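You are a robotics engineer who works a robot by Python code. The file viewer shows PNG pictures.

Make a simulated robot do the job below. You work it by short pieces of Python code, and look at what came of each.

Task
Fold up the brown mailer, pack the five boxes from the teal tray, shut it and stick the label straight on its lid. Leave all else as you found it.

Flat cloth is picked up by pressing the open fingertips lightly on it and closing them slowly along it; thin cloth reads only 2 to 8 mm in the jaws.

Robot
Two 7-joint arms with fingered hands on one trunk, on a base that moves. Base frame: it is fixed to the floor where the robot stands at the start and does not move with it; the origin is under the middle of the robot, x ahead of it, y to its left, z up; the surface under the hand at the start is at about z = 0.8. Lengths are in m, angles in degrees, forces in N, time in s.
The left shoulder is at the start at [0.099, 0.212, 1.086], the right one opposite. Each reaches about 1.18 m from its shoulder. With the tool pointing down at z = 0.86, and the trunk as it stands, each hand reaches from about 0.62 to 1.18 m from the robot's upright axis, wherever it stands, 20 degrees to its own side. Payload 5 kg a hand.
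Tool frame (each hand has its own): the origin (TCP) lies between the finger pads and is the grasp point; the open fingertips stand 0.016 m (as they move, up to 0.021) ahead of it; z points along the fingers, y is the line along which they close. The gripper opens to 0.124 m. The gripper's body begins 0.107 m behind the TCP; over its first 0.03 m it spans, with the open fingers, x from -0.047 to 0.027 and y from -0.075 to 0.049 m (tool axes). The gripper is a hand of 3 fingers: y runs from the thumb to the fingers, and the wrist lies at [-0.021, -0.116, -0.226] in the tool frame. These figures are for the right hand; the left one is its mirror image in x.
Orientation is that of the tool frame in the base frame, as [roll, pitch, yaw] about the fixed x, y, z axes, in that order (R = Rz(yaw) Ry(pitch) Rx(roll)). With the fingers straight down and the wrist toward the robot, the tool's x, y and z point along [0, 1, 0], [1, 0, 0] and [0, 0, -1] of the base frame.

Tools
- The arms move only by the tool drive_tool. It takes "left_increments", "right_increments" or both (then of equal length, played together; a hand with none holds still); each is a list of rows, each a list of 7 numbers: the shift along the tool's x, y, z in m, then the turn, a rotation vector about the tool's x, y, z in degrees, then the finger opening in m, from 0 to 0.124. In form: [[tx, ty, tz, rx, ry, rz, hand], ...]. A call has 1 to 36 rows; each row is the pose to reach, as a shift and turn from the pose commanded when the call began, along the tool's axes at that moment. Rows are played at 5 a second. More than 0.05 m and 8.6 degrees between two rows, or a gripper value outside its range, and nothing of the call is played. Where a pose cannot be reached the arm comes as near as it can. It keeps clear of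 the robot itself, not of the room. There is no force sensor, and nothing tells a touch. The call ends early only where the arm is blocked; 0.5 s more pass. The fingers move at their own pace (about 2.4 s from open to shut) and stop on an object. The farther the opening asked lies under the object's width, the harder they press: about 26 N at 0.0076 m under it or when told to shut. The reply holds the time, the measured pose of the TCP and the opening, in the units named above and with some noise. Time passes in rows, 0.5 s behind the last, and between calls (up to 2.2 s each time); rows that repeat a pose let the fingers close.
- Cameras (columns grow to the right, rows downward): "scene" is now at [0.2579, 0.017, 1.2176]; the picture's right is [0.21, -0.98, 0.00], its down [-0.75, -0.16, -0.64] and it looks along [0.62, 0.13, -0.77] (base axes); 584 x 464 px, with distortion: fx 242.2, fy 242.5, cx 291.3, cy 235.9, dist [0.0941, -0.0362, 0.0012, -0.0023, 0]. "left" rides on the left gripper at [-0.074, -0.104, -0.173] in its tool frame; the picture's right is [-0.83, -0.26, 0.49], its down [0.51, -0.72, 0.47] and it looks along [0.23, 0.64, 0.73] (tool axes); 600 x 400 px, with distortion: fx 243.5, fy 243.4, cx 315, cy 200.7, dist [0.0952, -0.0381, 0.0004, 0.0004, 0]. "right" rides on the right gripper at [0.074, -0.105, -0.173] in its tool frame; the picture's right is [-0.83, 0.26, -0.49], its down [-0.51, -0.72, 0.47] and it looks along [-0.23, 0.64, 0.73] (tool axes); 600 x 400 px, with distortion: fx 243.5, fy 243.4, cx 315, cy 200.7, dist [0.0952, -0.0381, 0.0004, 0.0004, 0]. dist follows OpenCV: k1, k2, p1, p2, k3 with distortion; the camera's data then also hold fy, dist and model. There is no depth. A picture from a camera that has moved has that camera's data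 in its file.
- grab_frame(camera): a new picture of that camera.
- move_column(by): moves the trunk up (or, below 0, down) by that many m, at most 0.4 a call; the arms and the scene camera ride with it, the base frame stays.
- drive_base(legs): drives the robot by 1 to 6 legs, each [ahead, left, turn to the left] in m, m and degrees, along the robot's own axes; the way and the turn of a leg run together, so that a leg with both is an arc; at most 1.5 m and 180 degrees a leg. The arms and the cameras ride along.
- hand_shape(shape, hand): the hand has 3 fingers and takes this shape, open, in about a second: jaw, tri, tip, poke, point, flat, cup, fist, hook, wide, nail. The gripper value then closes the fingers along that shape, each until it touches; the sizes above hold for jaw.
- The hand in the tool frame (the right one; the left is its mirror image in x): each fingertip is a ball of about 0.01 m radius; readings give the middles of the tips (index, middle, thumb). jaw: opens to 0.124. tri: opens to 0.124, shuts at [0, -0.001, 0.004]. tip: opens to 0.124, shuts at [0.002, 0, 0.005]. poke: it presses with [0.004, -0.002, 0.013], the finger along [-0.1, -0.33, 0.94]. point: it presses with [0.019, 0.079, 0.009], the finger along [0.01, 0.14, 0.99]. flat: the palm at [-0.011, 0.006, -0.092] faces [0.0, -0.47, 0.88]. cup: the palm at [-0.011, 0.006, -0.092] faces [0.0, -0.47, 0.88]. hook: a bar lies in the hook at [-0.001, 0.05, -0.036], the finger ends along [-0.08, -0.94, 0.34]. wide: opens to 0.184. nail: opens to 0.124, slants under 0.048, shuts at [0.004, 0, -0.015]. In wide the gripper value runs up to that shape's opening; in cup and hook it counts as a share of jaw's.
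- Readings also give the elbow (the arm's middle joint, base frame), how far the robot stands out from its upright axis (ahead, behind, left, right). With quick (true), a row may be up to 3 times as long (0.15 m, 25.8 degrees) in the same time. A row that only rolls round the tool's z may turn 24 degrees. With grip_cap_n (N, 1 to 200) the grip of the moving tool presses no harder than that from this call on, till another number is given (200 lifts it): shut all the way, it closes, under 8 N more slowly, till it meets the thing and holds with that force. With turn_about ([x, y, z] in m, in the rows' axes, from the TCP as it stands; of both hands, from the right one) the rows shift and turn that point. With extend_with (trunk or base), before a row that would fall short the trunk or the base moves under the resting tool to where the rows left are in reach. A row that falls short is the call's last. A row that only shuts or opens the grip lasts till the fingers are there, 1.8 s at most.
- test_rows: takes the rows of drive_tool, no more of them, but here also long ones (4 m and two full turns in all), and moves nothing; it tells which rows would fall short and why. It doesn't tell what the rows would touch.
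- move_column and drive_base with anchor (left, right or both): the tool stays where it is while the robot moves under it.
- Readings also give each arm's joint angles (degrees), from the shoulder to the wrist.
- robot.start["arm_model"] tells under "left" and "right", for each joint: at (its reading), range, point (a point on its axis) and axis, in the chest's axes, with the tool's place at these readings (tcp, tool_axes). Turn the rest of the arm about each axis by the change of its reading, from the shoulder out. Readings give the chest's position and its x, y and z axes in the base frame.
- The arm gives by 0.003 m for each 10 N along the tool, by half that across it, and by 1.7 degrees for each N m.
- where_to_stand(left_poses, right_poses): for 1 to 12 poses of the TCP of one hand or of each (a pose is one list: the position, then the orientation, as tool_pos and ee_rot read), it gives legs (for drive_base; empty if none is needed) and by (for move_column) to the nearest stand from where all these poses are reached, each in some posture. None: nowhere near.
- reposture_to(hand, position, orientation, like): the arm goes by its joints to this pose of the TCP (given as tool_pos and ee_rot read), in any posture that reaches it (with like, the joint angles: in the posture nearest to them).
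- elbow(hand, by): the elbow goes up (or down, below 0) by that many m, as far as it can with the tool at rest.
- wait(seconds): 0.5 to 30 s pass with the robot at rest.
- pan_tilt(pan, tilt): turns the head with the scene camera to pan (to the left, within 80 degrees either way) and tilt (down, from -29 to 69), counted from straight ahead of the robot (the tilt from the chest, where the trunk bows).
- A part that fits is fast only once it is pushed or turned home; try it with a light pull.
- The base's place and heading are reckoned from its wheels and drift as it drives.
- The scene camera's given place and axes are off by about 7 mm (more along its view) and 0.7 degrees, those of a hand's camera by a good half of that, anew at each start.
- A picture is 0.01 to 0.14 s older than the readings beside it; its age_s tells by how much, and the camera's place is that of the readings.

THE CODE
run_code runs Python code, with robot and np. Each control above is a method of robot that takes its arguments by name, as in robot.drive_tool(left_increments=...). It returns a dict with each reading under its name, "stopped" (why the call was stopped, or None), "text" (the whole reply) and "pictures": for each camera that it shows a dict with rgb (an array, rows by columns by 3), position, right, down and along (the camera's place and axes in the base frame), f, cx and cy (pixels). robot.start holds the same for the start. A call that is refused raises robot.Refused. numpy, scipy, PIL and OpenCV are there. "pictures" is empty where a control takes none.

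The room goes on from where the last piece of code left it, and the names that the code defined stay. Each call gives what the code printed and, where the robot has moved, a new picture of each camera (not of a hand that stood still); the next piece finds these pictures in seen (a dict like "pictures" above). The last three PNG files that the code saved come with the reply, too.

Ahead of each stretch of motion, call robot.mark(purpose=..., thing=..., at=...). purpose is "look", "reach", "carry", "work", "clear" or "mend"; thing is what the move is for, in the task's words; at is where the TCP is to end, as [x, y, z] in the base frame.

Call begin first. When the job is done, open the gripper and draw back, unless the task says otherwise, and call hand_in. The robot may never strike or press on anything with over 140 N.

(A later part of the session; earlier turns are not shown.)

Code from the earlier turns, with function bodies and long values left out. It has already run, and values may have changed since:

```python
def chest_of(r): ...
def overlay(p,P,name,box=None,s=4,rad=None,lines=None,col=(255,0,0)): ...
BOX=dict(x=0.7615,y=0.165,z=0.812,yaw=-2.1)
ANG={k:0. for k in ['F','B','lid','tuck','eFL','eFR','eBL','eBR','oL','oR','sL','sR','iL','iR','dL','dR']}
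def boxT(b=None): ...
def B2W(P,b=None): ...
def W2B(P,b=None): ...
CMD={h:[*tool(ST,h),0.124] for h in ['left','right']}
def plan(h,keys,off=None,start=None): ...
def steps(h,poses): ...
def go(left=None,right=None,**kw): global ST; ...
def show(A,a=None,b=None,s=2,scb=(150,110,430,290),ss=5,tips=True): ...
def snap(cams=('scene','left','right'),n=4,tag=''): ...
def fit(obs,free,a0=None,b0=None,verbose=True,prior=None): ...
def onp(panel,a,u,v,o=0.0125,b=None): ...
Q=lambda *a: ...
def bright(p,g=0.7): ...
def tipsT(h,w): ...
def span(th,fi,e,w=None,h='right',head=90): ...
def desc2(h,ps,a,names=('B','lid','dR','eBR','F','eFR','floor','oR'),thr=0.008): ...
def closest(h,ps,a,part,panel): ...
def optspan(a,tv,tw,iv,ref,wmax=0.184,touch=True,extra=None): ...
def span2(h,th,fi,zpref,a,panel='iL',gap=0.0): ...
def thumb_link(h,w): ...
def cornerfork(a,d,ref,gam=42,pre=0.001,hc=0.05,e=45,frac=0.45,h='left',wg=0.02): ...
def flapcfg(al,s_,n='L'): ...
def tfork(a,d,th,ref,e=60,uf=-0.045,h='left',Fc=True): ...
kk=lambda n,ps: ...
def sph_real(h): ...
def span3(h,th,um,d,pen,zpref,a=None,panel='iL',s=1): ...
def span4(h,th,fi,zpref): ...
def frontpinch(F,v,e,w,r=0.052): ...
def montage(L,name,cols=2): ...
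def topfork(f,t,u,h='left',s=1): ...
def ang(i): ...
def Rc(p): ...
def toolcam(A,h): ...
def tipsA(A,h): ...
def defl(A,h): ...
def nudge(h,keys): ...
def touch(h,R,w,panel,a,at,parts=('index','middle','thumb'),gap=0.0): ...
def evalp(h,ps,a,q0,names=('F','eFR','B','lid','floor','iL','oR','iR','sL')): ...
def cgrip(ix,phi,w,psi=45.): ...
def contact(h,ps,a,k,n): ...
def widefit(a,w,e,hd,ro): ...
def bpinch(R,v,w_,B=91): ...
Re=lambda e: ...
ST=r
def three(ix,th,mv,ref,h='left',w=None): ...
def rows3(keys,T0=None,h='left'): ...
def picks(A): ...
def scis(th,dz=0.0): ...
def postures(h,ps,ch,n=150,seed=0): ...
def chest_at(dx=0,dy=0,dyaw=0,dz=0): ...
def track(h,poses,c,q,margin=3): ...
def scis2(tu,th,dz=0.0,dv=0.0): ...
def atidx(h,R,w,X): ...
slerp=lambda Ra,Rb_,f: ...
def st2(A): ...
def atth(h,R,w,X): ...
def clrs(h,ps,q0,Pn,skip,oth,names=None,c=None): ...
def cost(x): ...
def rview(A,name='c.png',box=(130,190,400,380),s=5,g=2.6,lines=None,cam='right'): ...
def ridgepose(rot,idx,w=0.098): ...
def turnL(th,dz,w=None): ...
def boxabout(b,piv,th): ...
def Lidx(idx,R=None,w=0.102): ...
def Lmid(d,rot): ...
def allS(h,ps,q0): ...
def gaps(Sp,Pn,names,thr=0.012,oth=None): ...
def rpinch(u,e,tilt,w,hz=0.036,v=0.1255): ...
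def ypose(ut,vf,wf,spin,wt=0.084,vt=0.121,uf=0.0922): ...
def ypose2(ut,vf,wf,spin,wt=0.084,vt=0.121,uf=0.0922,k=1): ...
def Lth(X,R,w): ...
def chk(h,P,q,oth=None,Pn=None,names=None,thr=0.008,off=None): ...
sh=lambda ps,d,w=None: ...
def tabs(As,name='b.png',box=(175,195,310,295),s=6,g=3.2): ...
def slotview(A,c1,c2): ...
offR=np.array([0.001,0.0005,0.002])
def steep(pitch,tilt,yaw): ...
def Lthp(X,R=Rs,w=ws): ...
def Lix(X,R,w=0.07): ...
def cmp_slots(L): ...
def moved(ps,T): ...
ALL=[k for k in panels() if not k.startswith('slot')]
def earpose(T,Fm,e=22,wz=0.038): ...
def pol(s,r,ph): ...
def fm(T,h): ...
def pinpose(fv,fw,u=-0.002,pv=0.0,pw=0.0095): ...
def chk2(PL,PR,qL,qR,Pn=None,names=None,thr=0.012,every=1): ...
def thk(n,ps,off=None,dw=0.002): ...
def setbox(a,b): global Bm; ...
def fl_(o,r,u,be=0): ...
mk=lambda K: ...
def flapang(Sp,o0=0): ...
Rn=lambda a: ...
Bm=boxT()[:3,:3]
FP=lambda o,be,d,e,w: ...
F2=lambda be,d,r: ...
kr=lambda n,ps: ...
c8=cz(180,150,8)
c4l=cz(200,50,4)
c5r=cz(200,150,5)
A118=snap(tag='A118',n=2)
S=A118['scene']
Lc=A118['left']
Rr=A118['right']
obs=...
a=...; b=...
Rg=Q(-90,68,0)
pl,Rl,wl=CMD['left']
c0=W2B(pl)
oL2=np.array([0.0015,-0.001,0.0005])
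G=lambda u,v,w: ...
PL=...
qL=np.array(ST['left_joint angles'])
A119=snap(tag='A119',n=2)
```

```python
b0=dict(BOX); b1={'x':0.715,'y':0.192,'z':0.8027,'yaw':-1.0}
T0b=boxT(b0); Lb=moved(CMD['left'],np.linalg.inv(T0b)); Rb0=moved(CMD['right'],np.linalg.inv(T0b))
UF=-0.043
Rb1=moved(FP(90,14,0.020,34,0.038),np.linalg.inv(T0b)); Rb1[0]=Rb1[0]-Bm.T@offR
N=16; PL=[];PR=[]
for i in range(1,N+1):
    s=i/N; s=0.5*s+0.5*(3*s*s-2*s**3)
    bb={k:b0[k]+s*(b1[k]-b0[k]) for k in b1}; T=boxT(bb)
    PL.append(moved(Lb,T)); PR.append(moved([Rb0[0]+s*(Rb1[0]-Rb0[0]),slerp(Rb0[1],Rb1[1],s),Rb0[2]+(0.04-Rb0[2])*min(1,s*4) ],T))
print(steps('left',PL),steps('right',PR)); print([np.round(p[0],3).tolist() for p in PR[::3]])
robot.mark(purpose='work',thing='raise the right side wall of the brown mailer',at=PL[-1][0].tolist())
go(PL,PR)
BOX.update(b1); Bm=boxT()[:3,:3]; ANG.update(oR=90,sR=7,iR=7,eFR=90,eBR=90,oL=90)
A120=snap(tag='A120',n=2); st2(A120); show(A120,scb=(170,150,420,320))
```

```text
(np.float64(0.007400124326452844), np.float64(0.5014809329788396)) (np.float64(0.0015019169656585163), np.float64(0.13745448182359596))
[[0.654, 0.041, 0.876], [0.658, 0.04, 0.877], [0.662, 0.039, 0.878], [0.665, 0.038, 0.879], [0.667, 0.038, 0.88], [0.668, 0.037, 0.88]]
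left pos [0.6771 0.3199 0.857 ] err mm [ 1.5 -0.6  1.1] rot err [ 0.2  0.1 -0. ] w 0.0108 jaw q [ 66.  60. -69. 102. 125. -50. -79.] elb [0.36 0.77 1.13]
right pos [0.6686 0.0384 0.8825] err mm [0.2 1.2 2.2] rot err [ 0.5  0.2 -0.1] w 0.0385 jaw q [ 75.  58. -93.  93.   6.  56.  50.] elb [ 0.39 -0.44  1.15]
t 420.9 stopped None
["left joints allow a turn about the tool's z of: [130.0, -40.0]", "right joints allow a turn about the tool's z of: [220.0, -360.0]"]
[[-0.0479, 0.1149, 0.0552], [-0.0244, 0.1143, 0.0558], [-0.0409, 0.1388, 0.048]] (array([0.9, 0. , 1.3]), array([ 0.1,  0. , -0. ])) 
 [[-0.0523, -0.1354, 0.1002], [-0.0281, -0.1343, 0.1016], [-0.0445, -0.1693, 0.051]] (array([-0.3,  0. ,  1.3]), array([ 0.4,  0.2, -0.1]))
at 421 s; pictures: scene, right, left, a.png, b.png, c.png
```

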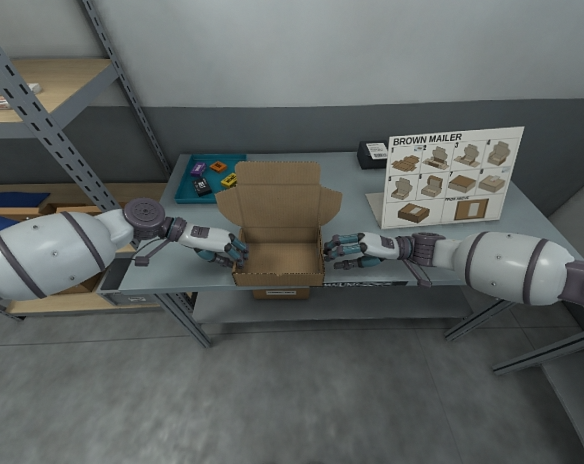

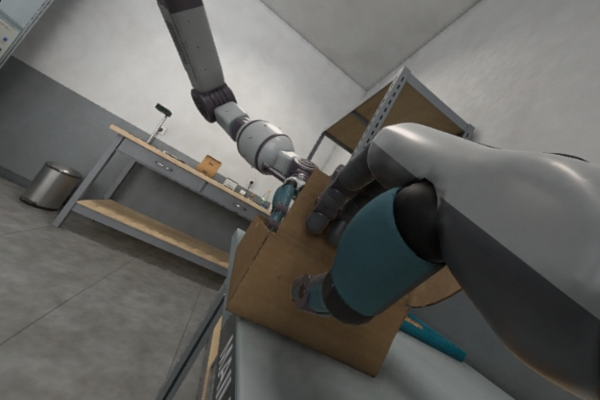

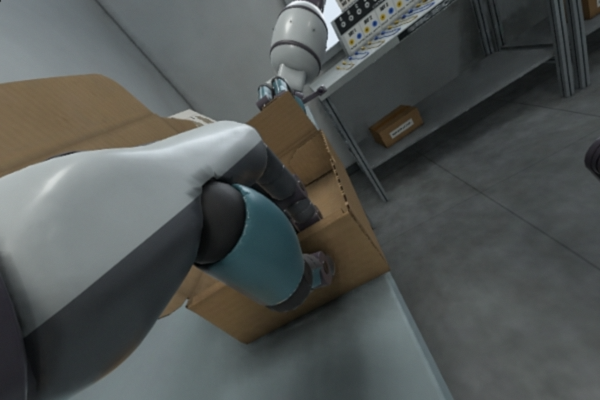

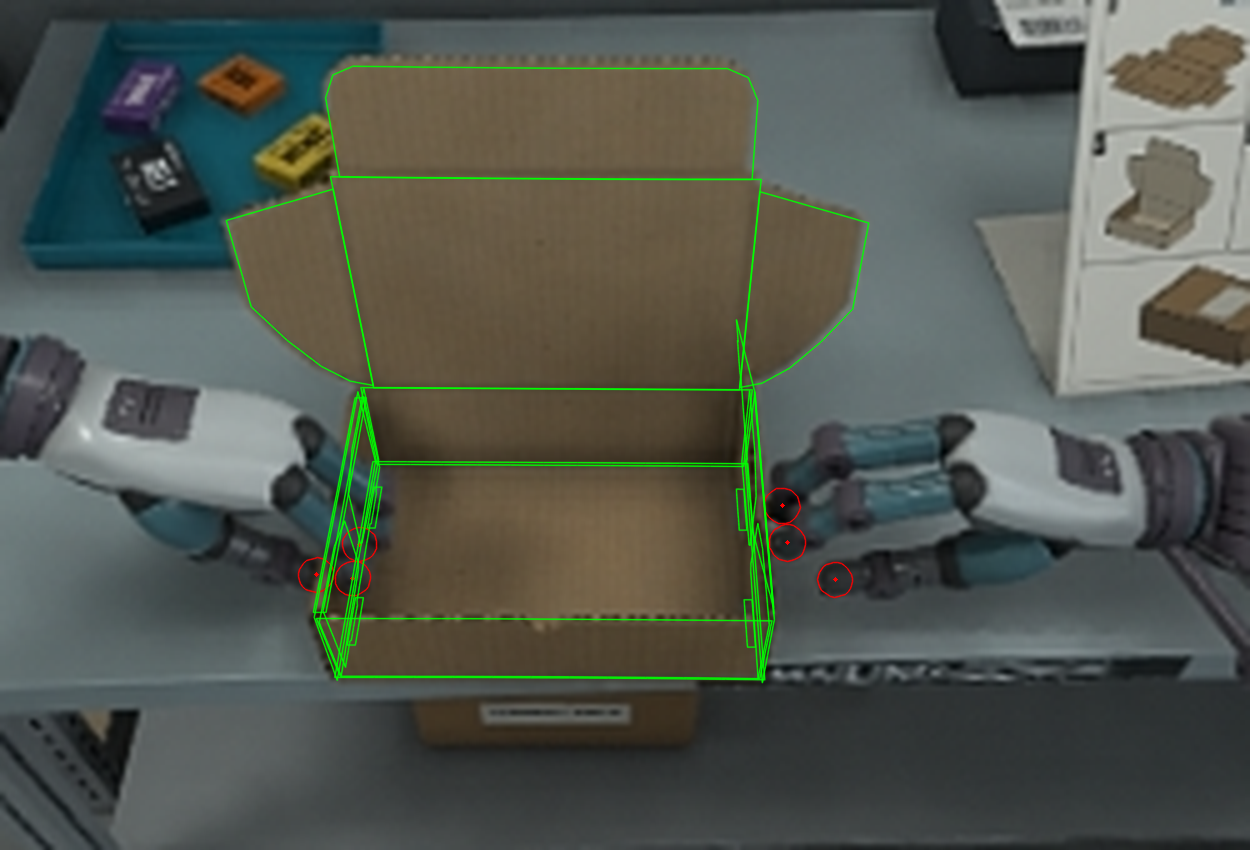

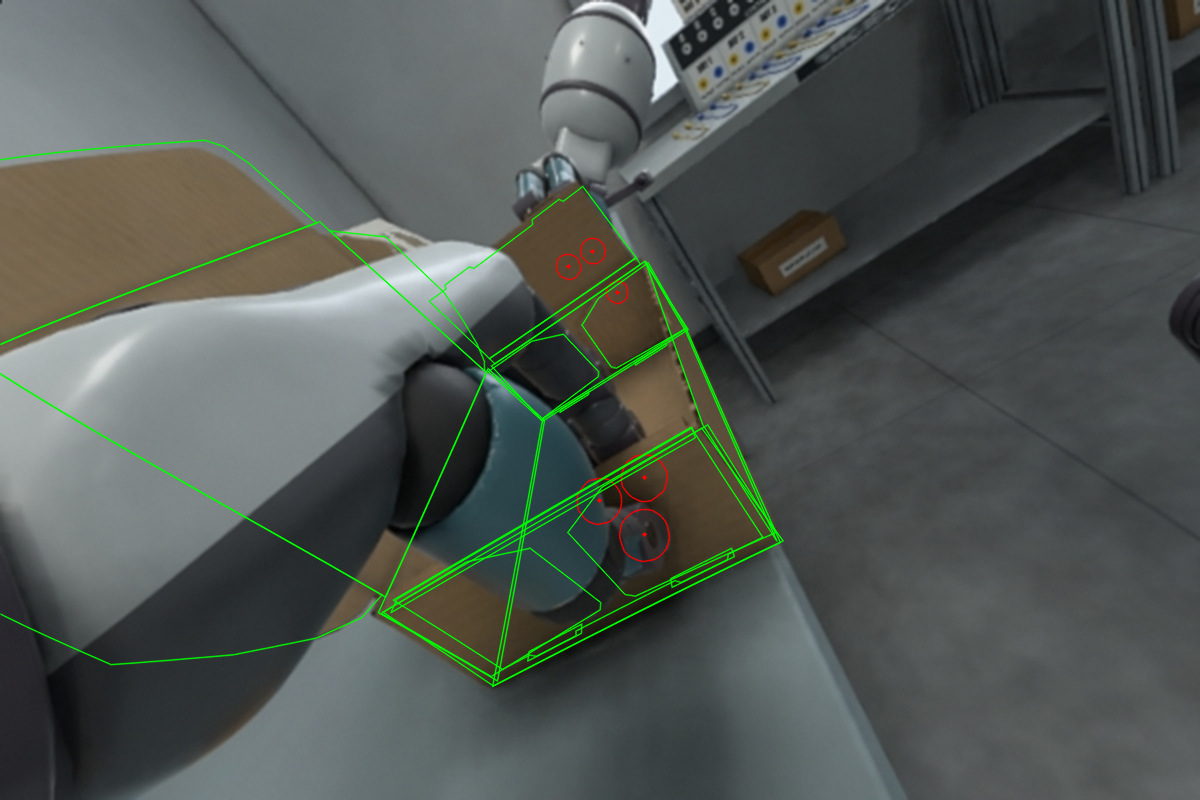

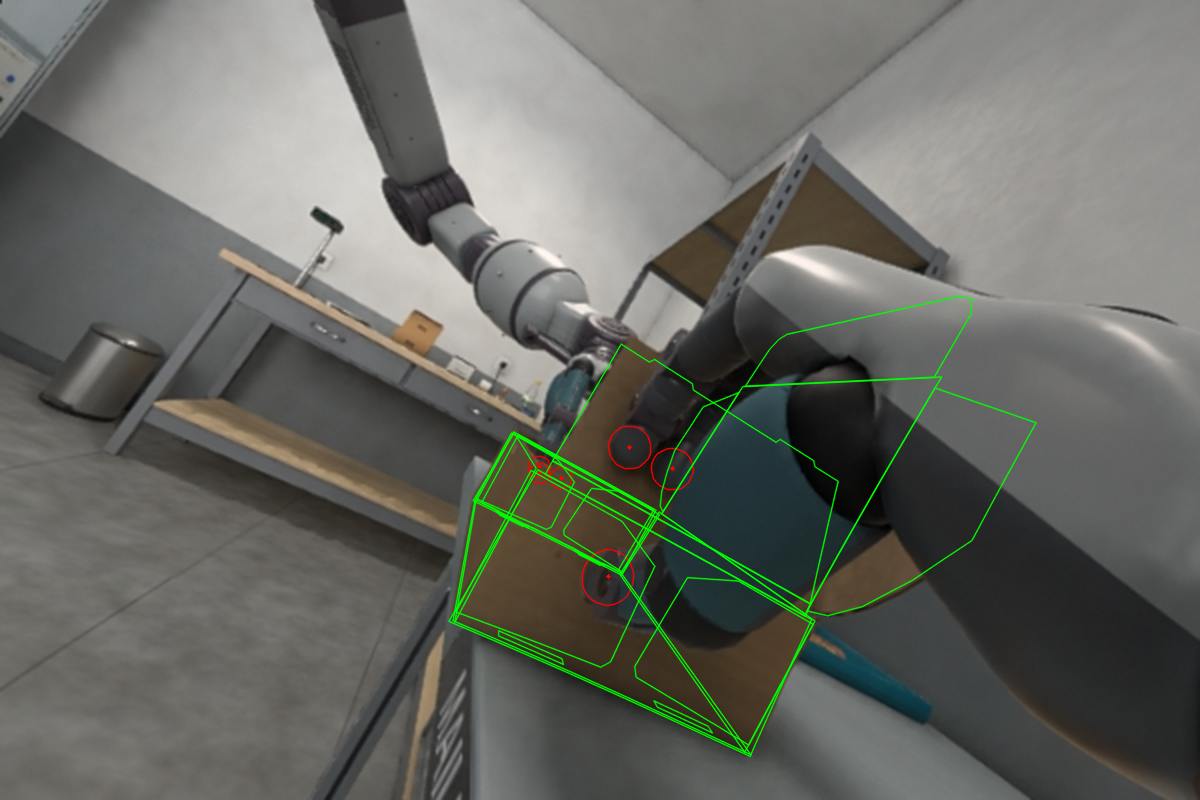

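```python
BOX.update(x=0.7158,y=0.1928); Bm=boxT()[:3,:3]; ANG.update(B=84)
KR=[kr(4,FP(90,45,0.019,34,0.037)),kr(4,F2(69,0.020,0.05)),kr(4,F2(90,0.024,0.047))]
PR=plan('right',KR); print(steps('right',PR))
robot.mark(purpose='work',thing='roll the right inner wall of the brown mailer over the ears',at=PR[-1][0].tolist())
go(right=PR)
A121=snap(tag='A121',n=2); st2(A121); show(A121,{'sR':45,'iR':45},scb=(170,150,420,320))
```

```text
(np.float64(0.0040391411776955), np.float64(3.971310567941337))
left pos [0.6769 0.3196 0.8568] err mm [ 1.3 -0.9  0.9] rot err [0.2 0.1 0.1] w 0.0106 jaw q [ 66.  60. -69. 102. 125. -50. -79.] elb [0.36 0.77 1.13]
right pos [0.6716 0.0704 0.873 ] err mm [2.  1.4 1.6] rot err [ 0.6  0.3 -0.3] w 0.0385 jaw q [ 81.  57. -97.  98.  -2.  44.  57.] elb [ 0.4  -0.43  1.17]
t 423.8 stopped None
["right joints allow a turn about the tool's z of: [210.0, -360.0]"]
[[-0.0489, 0.1138, 0.055], [-0.0254, 0.1132, 0.0556], [-0.0422, 0.1383, 0.0481]] (array([ 0.7, -0.3,  1.1]), array([0.1, 0. , 0. ])) 
 [[-0.0504, -0.0996, 0.0862], [-0.0268, -0.0967, 0.087], [-0.0424, -0.1413, 0.0441]] (array([1.5, 1.4, 0.1]), array([ 0.6,  0.3, -0.3]))
at 424 s; pictures: scene, right, a.png, b.png, c.png
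```

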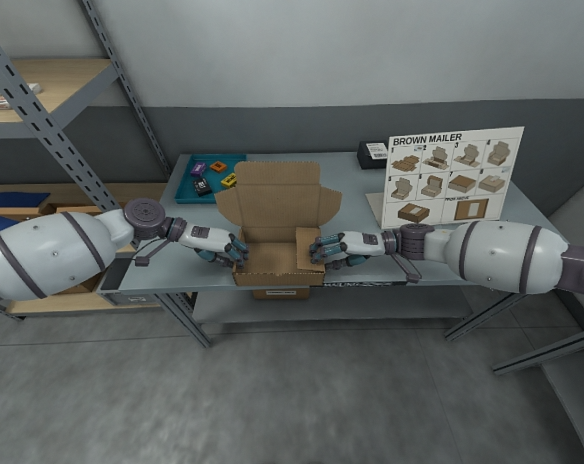

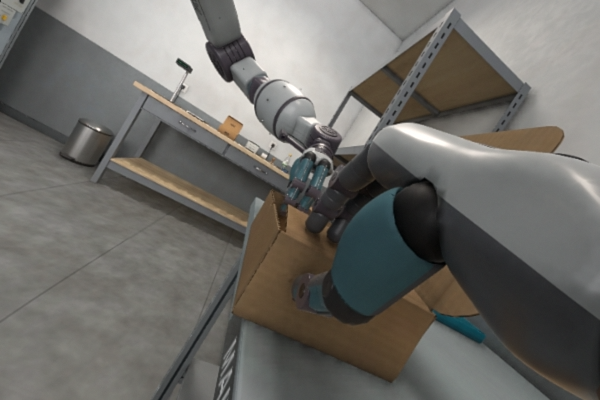

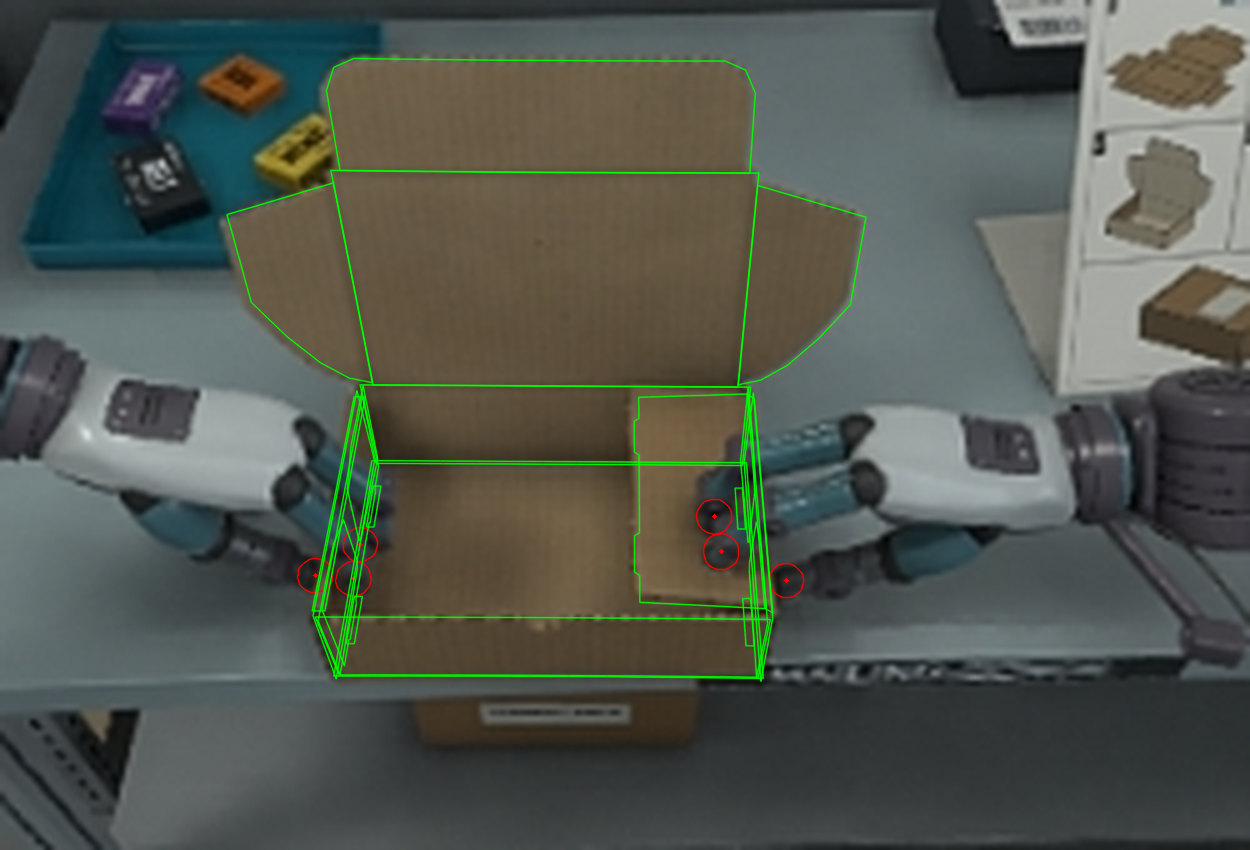

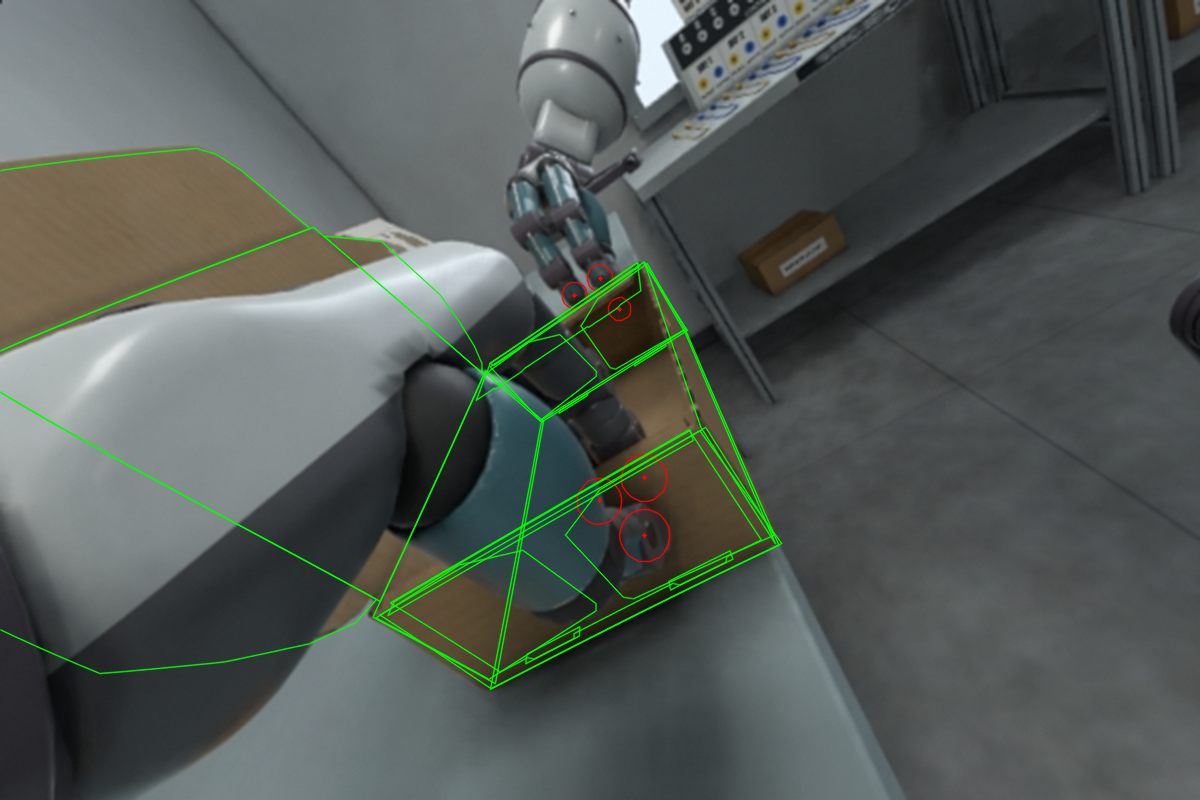

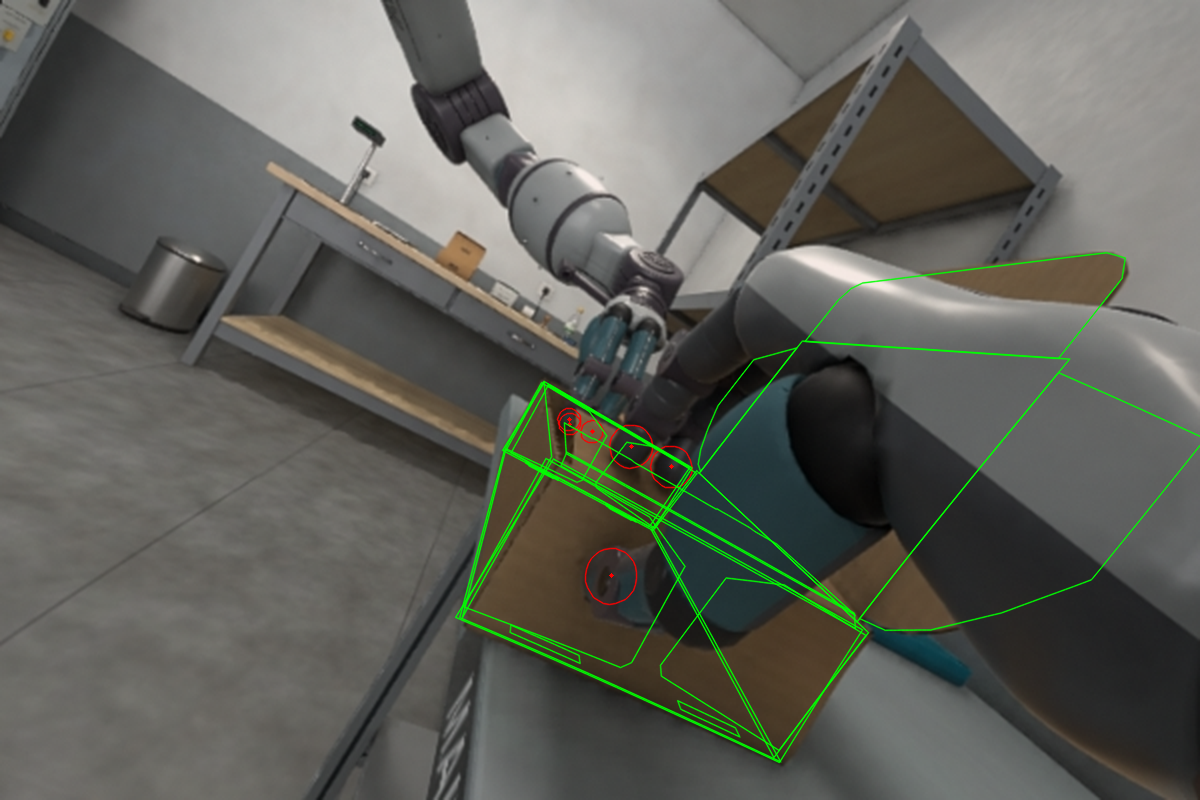

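```python
overlay(bright(A121['right'],0.5),None,'a.png',(220,170,460,400),5); overlay(bright(A121['scene'],0.7),None,'b.png',(270,200,370,300),10); overlay(bright(A121['left'],0.5),None,'c.png',(260,100,380,220),9)
```

```text
at 424 s; pictures: a.png, b.png, c.png
```

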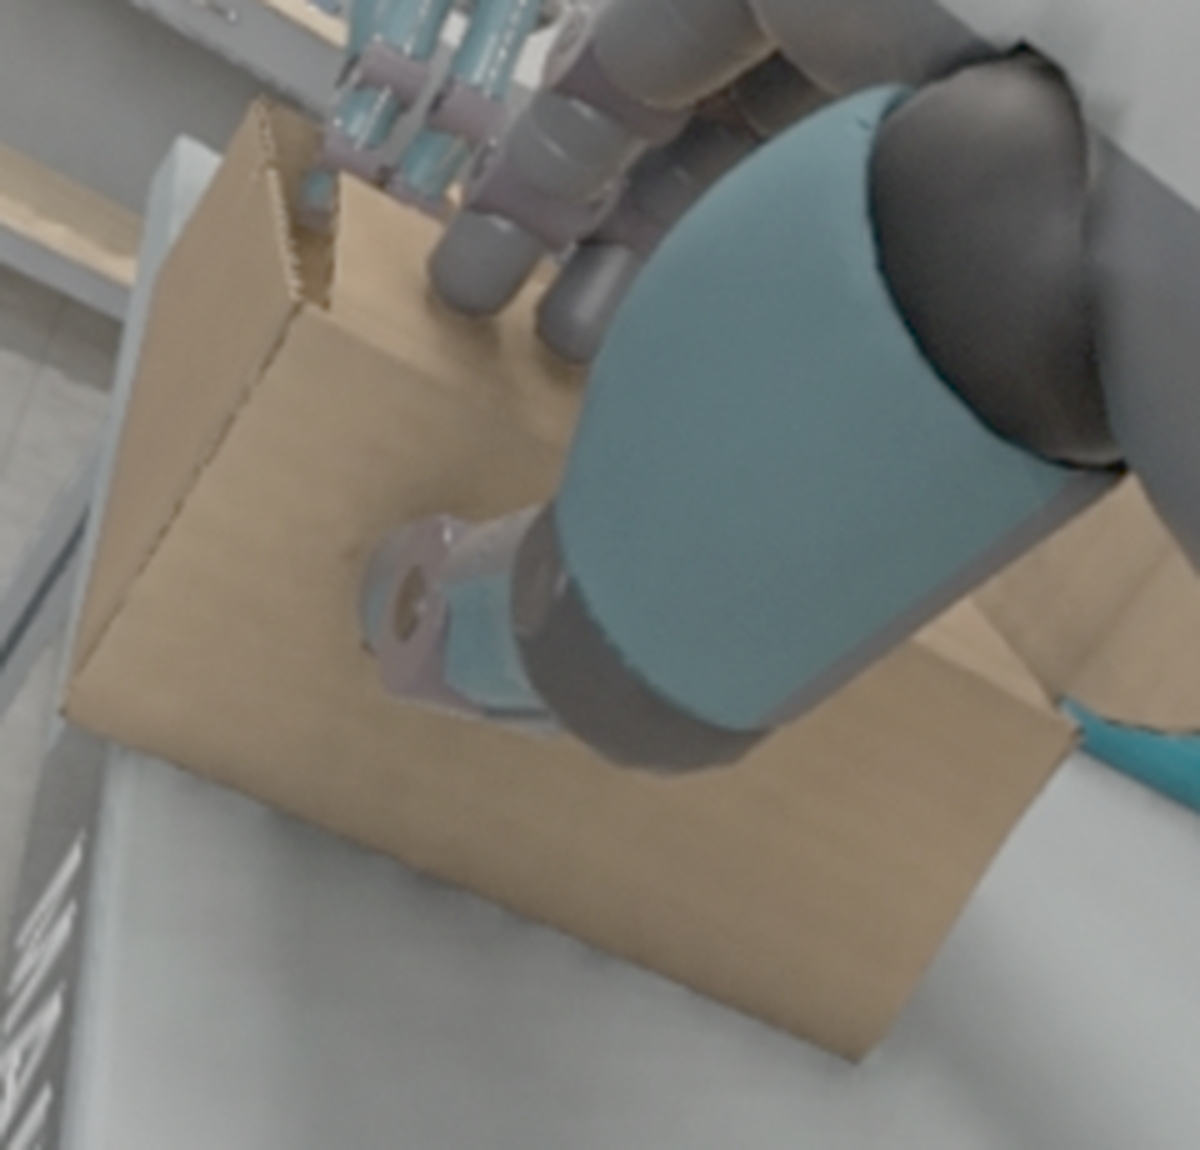

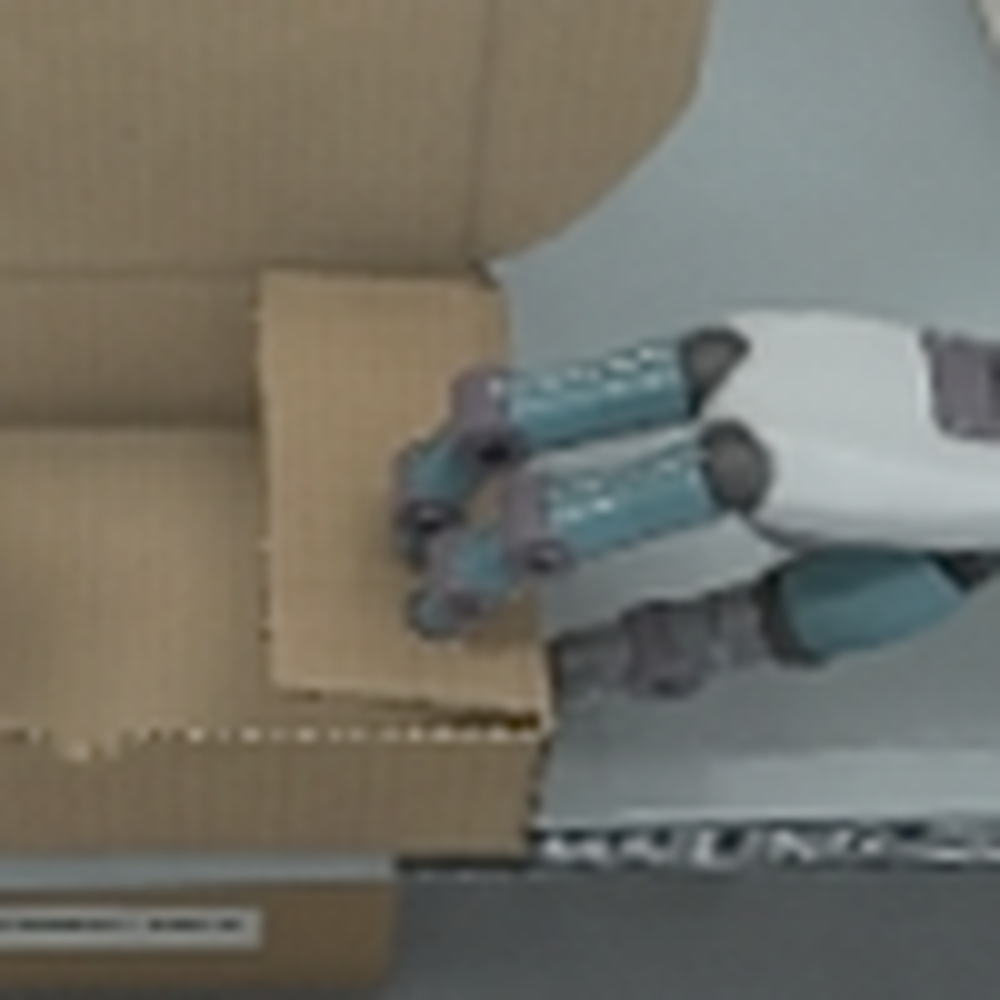

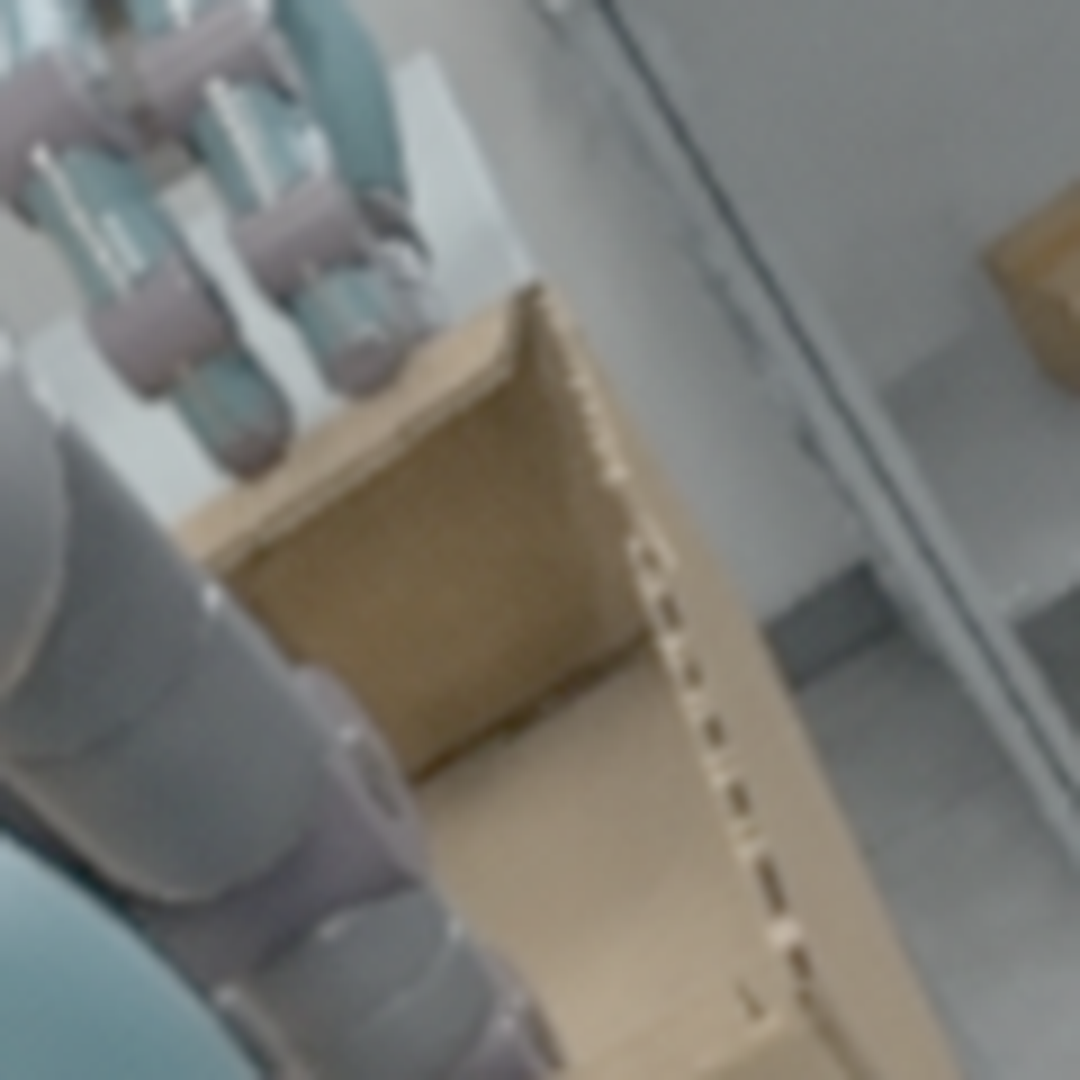

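```python
BOX.update(x=0.7170,y=0.1928,yaw=-0.4); Bm=boxT()[:3,:3]
def F3(s_,i_,d,r,u=UF,gap=0.0):
    a={'oR':90,'sR':s_,'iR':i_}; f=onp('iR',a,u,-(0.209+d),0.0112); t=onp('oR',a,u,-(0.129+r),0.0116+gap)
    dv=W2B(f)-W2B(t); w=np.linalg.norm(dv)-0.0205; e=np.degrees(np.arctan2(dv[1],dv[2])); R=Q(90,e); tt=tipsT('right',w)[:2].mean(0); tt[0]=0
    return [f-R@tt,R,w],e
KK=[(5,(82,36,0.028,0.043)),(5,(82,66,0.033,0.037)),(5,(84,86,0.036,0.031))]
for n,a_ in KK: ps,e=F3(*a_); print(round(e,1),round(ps[2],4),W2B(tipsT('right',ps[2])@ps[1].T+ps[0]).round(3).tolist())
PR=plan('right',[kr(n,F3(*a_)[0]) for n,a_ in KK]); print(steps('right',PR))
qL=np.array(ST['left_joint angles']); qR=np.array(ST['right_joint angles']); ch=chest_of(ST)
q=chk('right',PR[1::2],qR,names=['B','lid','dR','F','tuck','floor'],thr=0.02)
robot.mark(purpose='work',thing='roll the right inner wall of the brown mailer over the ears',at=PR[-1][0].tolist())
go(right=PR)
ANG.update(sR=84,iR=86)
A122=snap(tag='A122',n=2); st2(A122); show(A122,scb=(170,150,420,320))
```

```text
60.3 0.0354 [[-0.051, -0.092, 0.069], [-0.027, -0.092, 0.069], [-0.043, -0.141, 0.043]]
71.8 0.0274 [[-0.051, -0.095, 0.051], [-0.027, -0.095, 0.05], [-0.043, -0.141, 0.037]]
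75.6 0.0165 [[-0.051, -0.105, 0.039], [-0.027, -0.105, 0.039], [-0.043, -0.141, 0.031]]
(np.float64(0.002695128664276985), np.float64(3.578257158030494))
[  87.   57. -102.  100.   -8.   39.   63.] 0.0 [[-0.052, -0.095, 0.081], [-0.028, -0.095, 0.081], [-0.044, -0.141, 0.045]] {}
[  93.   56. -108.  102.  -13.   34.   69.] 0.0 [[-0.052, -0.092, 0.073], [-0.027, -0.092, 0.073], [-0.043, -0.141, 0.043]] {}
[  98.   55. -113.  104.  -18.   31.   75.] 0.0 [[-0.052, -0.092, 0.065], [-0.027, -0.092, 0.065], [-0.043, -0.141, 0.041]] {}
[ 104.   53. -119.  105.  -22.   27.   81.] 0.0 [[-0.052, -0.093, 0.057], [-0.027, -0.093, 0.057], [-0.043, -0.141, 0.039]] {}
[ 108.   51. -124.  106.  -25.   25.   85.] 0.0 [[-0.051, -0.095, 0.051], [-0.027, -0.095, 0.05], [-0.043, -0.141, 0.037]] {}
[ 110.   50. -126.  106.  -26.   24.   87.] 0.0 [[-0.052, -0.098, 0.045], [-0.027, -0.098, 0.045], [-0.043, -0.14, 0.034]] {}
[ 111.   49. -128.  106.  -27.   23.   88.] 0.0 [[-0.052, -0.102, 0.041], [-0.027, -0.102, 0.041], [-0.043, -0.141, 0.032]] {}
left pos [0.6761 0.3207 0.8566] err mm [0.5 0.2 0.7] rot err [-0.  -0.   0.2] w 0.0105 jaw q [ 66.  60. -69. 102. 125. -49. -79.] elb [0.36 0.77 1.13]
right pos [0.6734 0.0711 0.8434] err mm [1.3 2.1 3.7] rot err [ 0.7 -0.  -0.4] w 0.0227 jaw q [ 111.   49. -127.  106.  -26.   23.   87.] elb [ 0.49 -0.39  1.29]
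t 427.4 stopped None
["right joints allow a turn about the tool's z of: [180.0, -270.0]"]
[[-0.051, 0.1151, 0.0566], [-0.0249, 0.1145, 0.0558], [-0.0418, 0.1391, 0.0477]] (array([1.2, 0.7, 1.3]), array([0.2, 0.2, 0.2])) 
 [[-0.0522, -0.1022, 0.0393], [-0.0288, -0.1017, 0.0413], [-0.0447, -0.1383, 0.0327]] (array([0.2, 1.4, 2.1]), array([ 0.7, -0. , -0.4]))
at 427 s; pictures: scene, right, a.png, b.png, c.png
```

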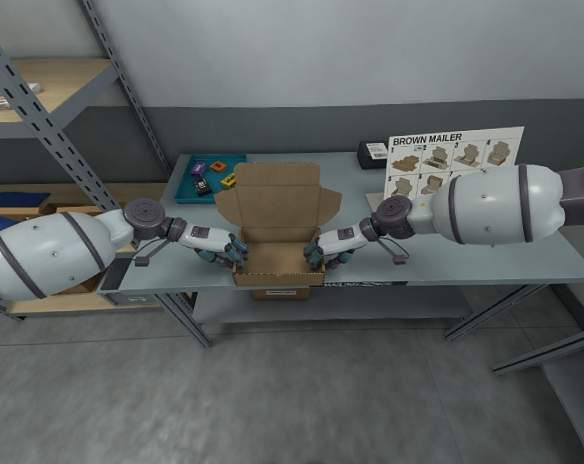

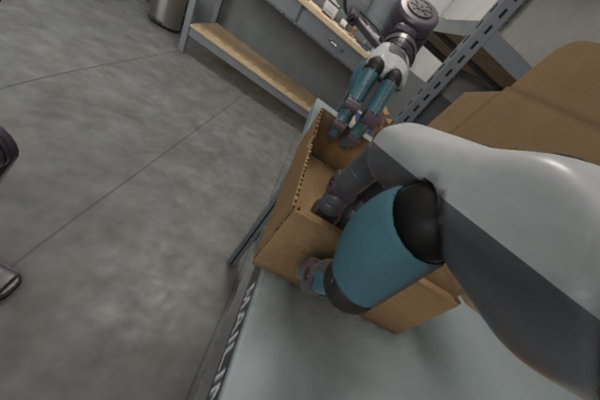

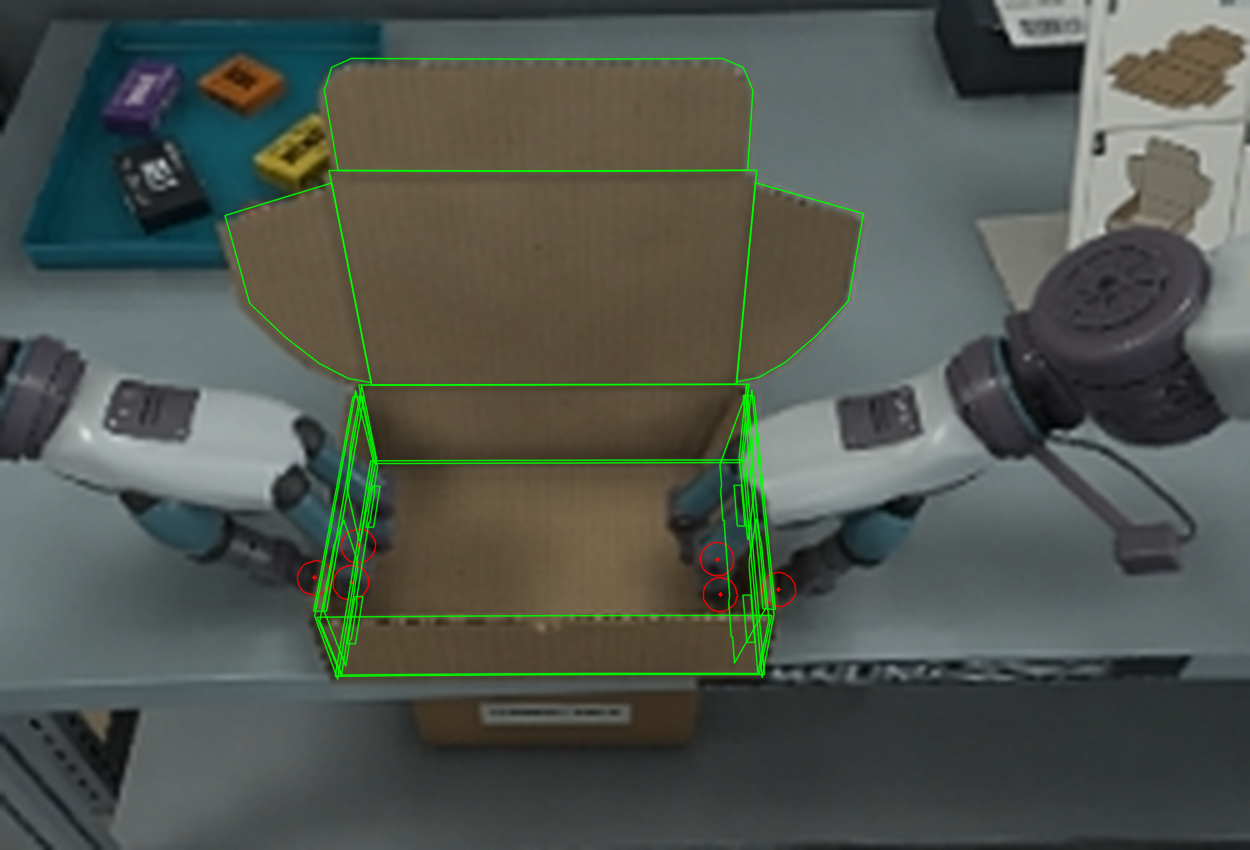

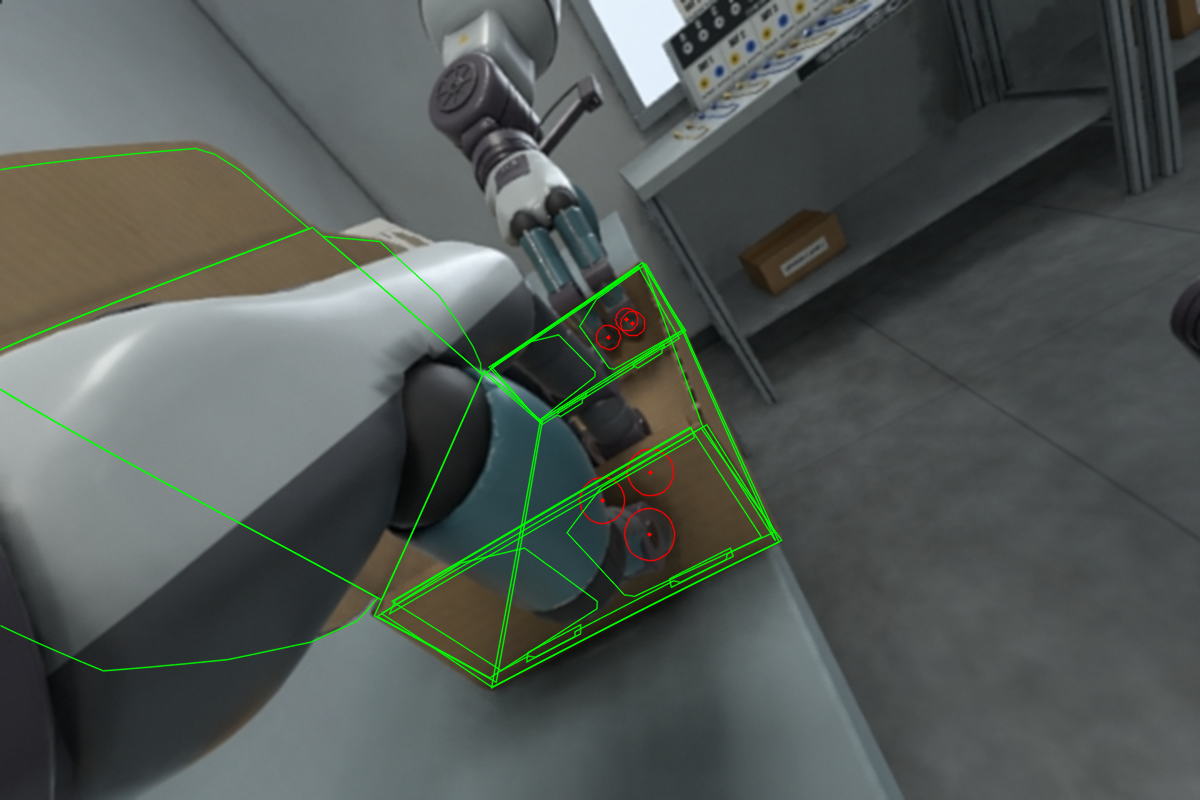

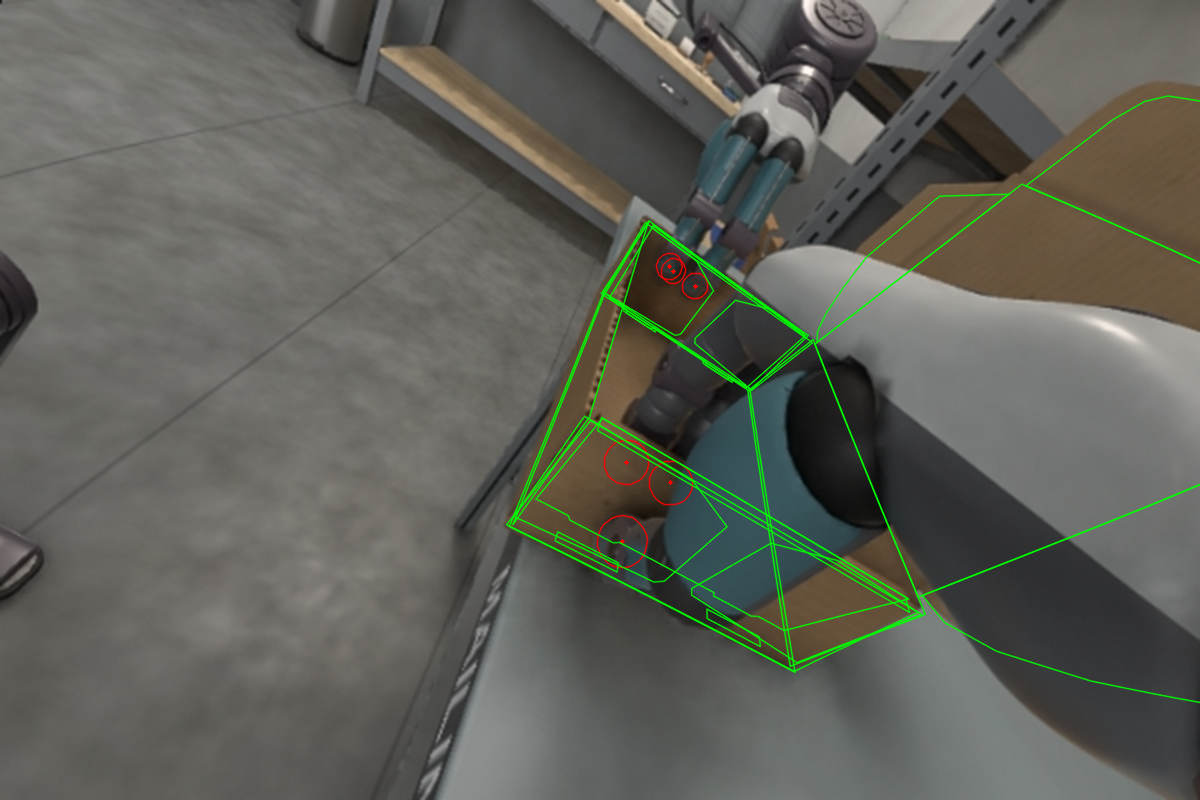

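```python
A123=snap(tag='A123',n=4); st2(A123)
overlay(bright(A123['right'],0.5),None,'a.png',(240,170,480,350),6); overlay(bright(A123['scene'],0.6),None,'b.png',(270,200,370,300),10); overlay(bright(A123['left'],0.5),None,'c.png',(260,110,370,220),10)
```

```text
[[-0.051, 0.1151, 0.0566], [-0.0249, 0.1145, 0.0558], [-0.0418, 0.1391, 0.0477]] (array([1.2, 0.7, 1.3]), array([0.2, 0.2, 0.2])) 
 [[-0.0522, -0.1022, 0.0393], [-0.0288, -0.1017, 0.0413], [-0.0447, -0.1383, 0.0327]] (array([0.2, 1.4, 2.1]), array([ 0.7, -0. , -0.4]))
at 427 s; pictures: a.png, b.png, c.png
```

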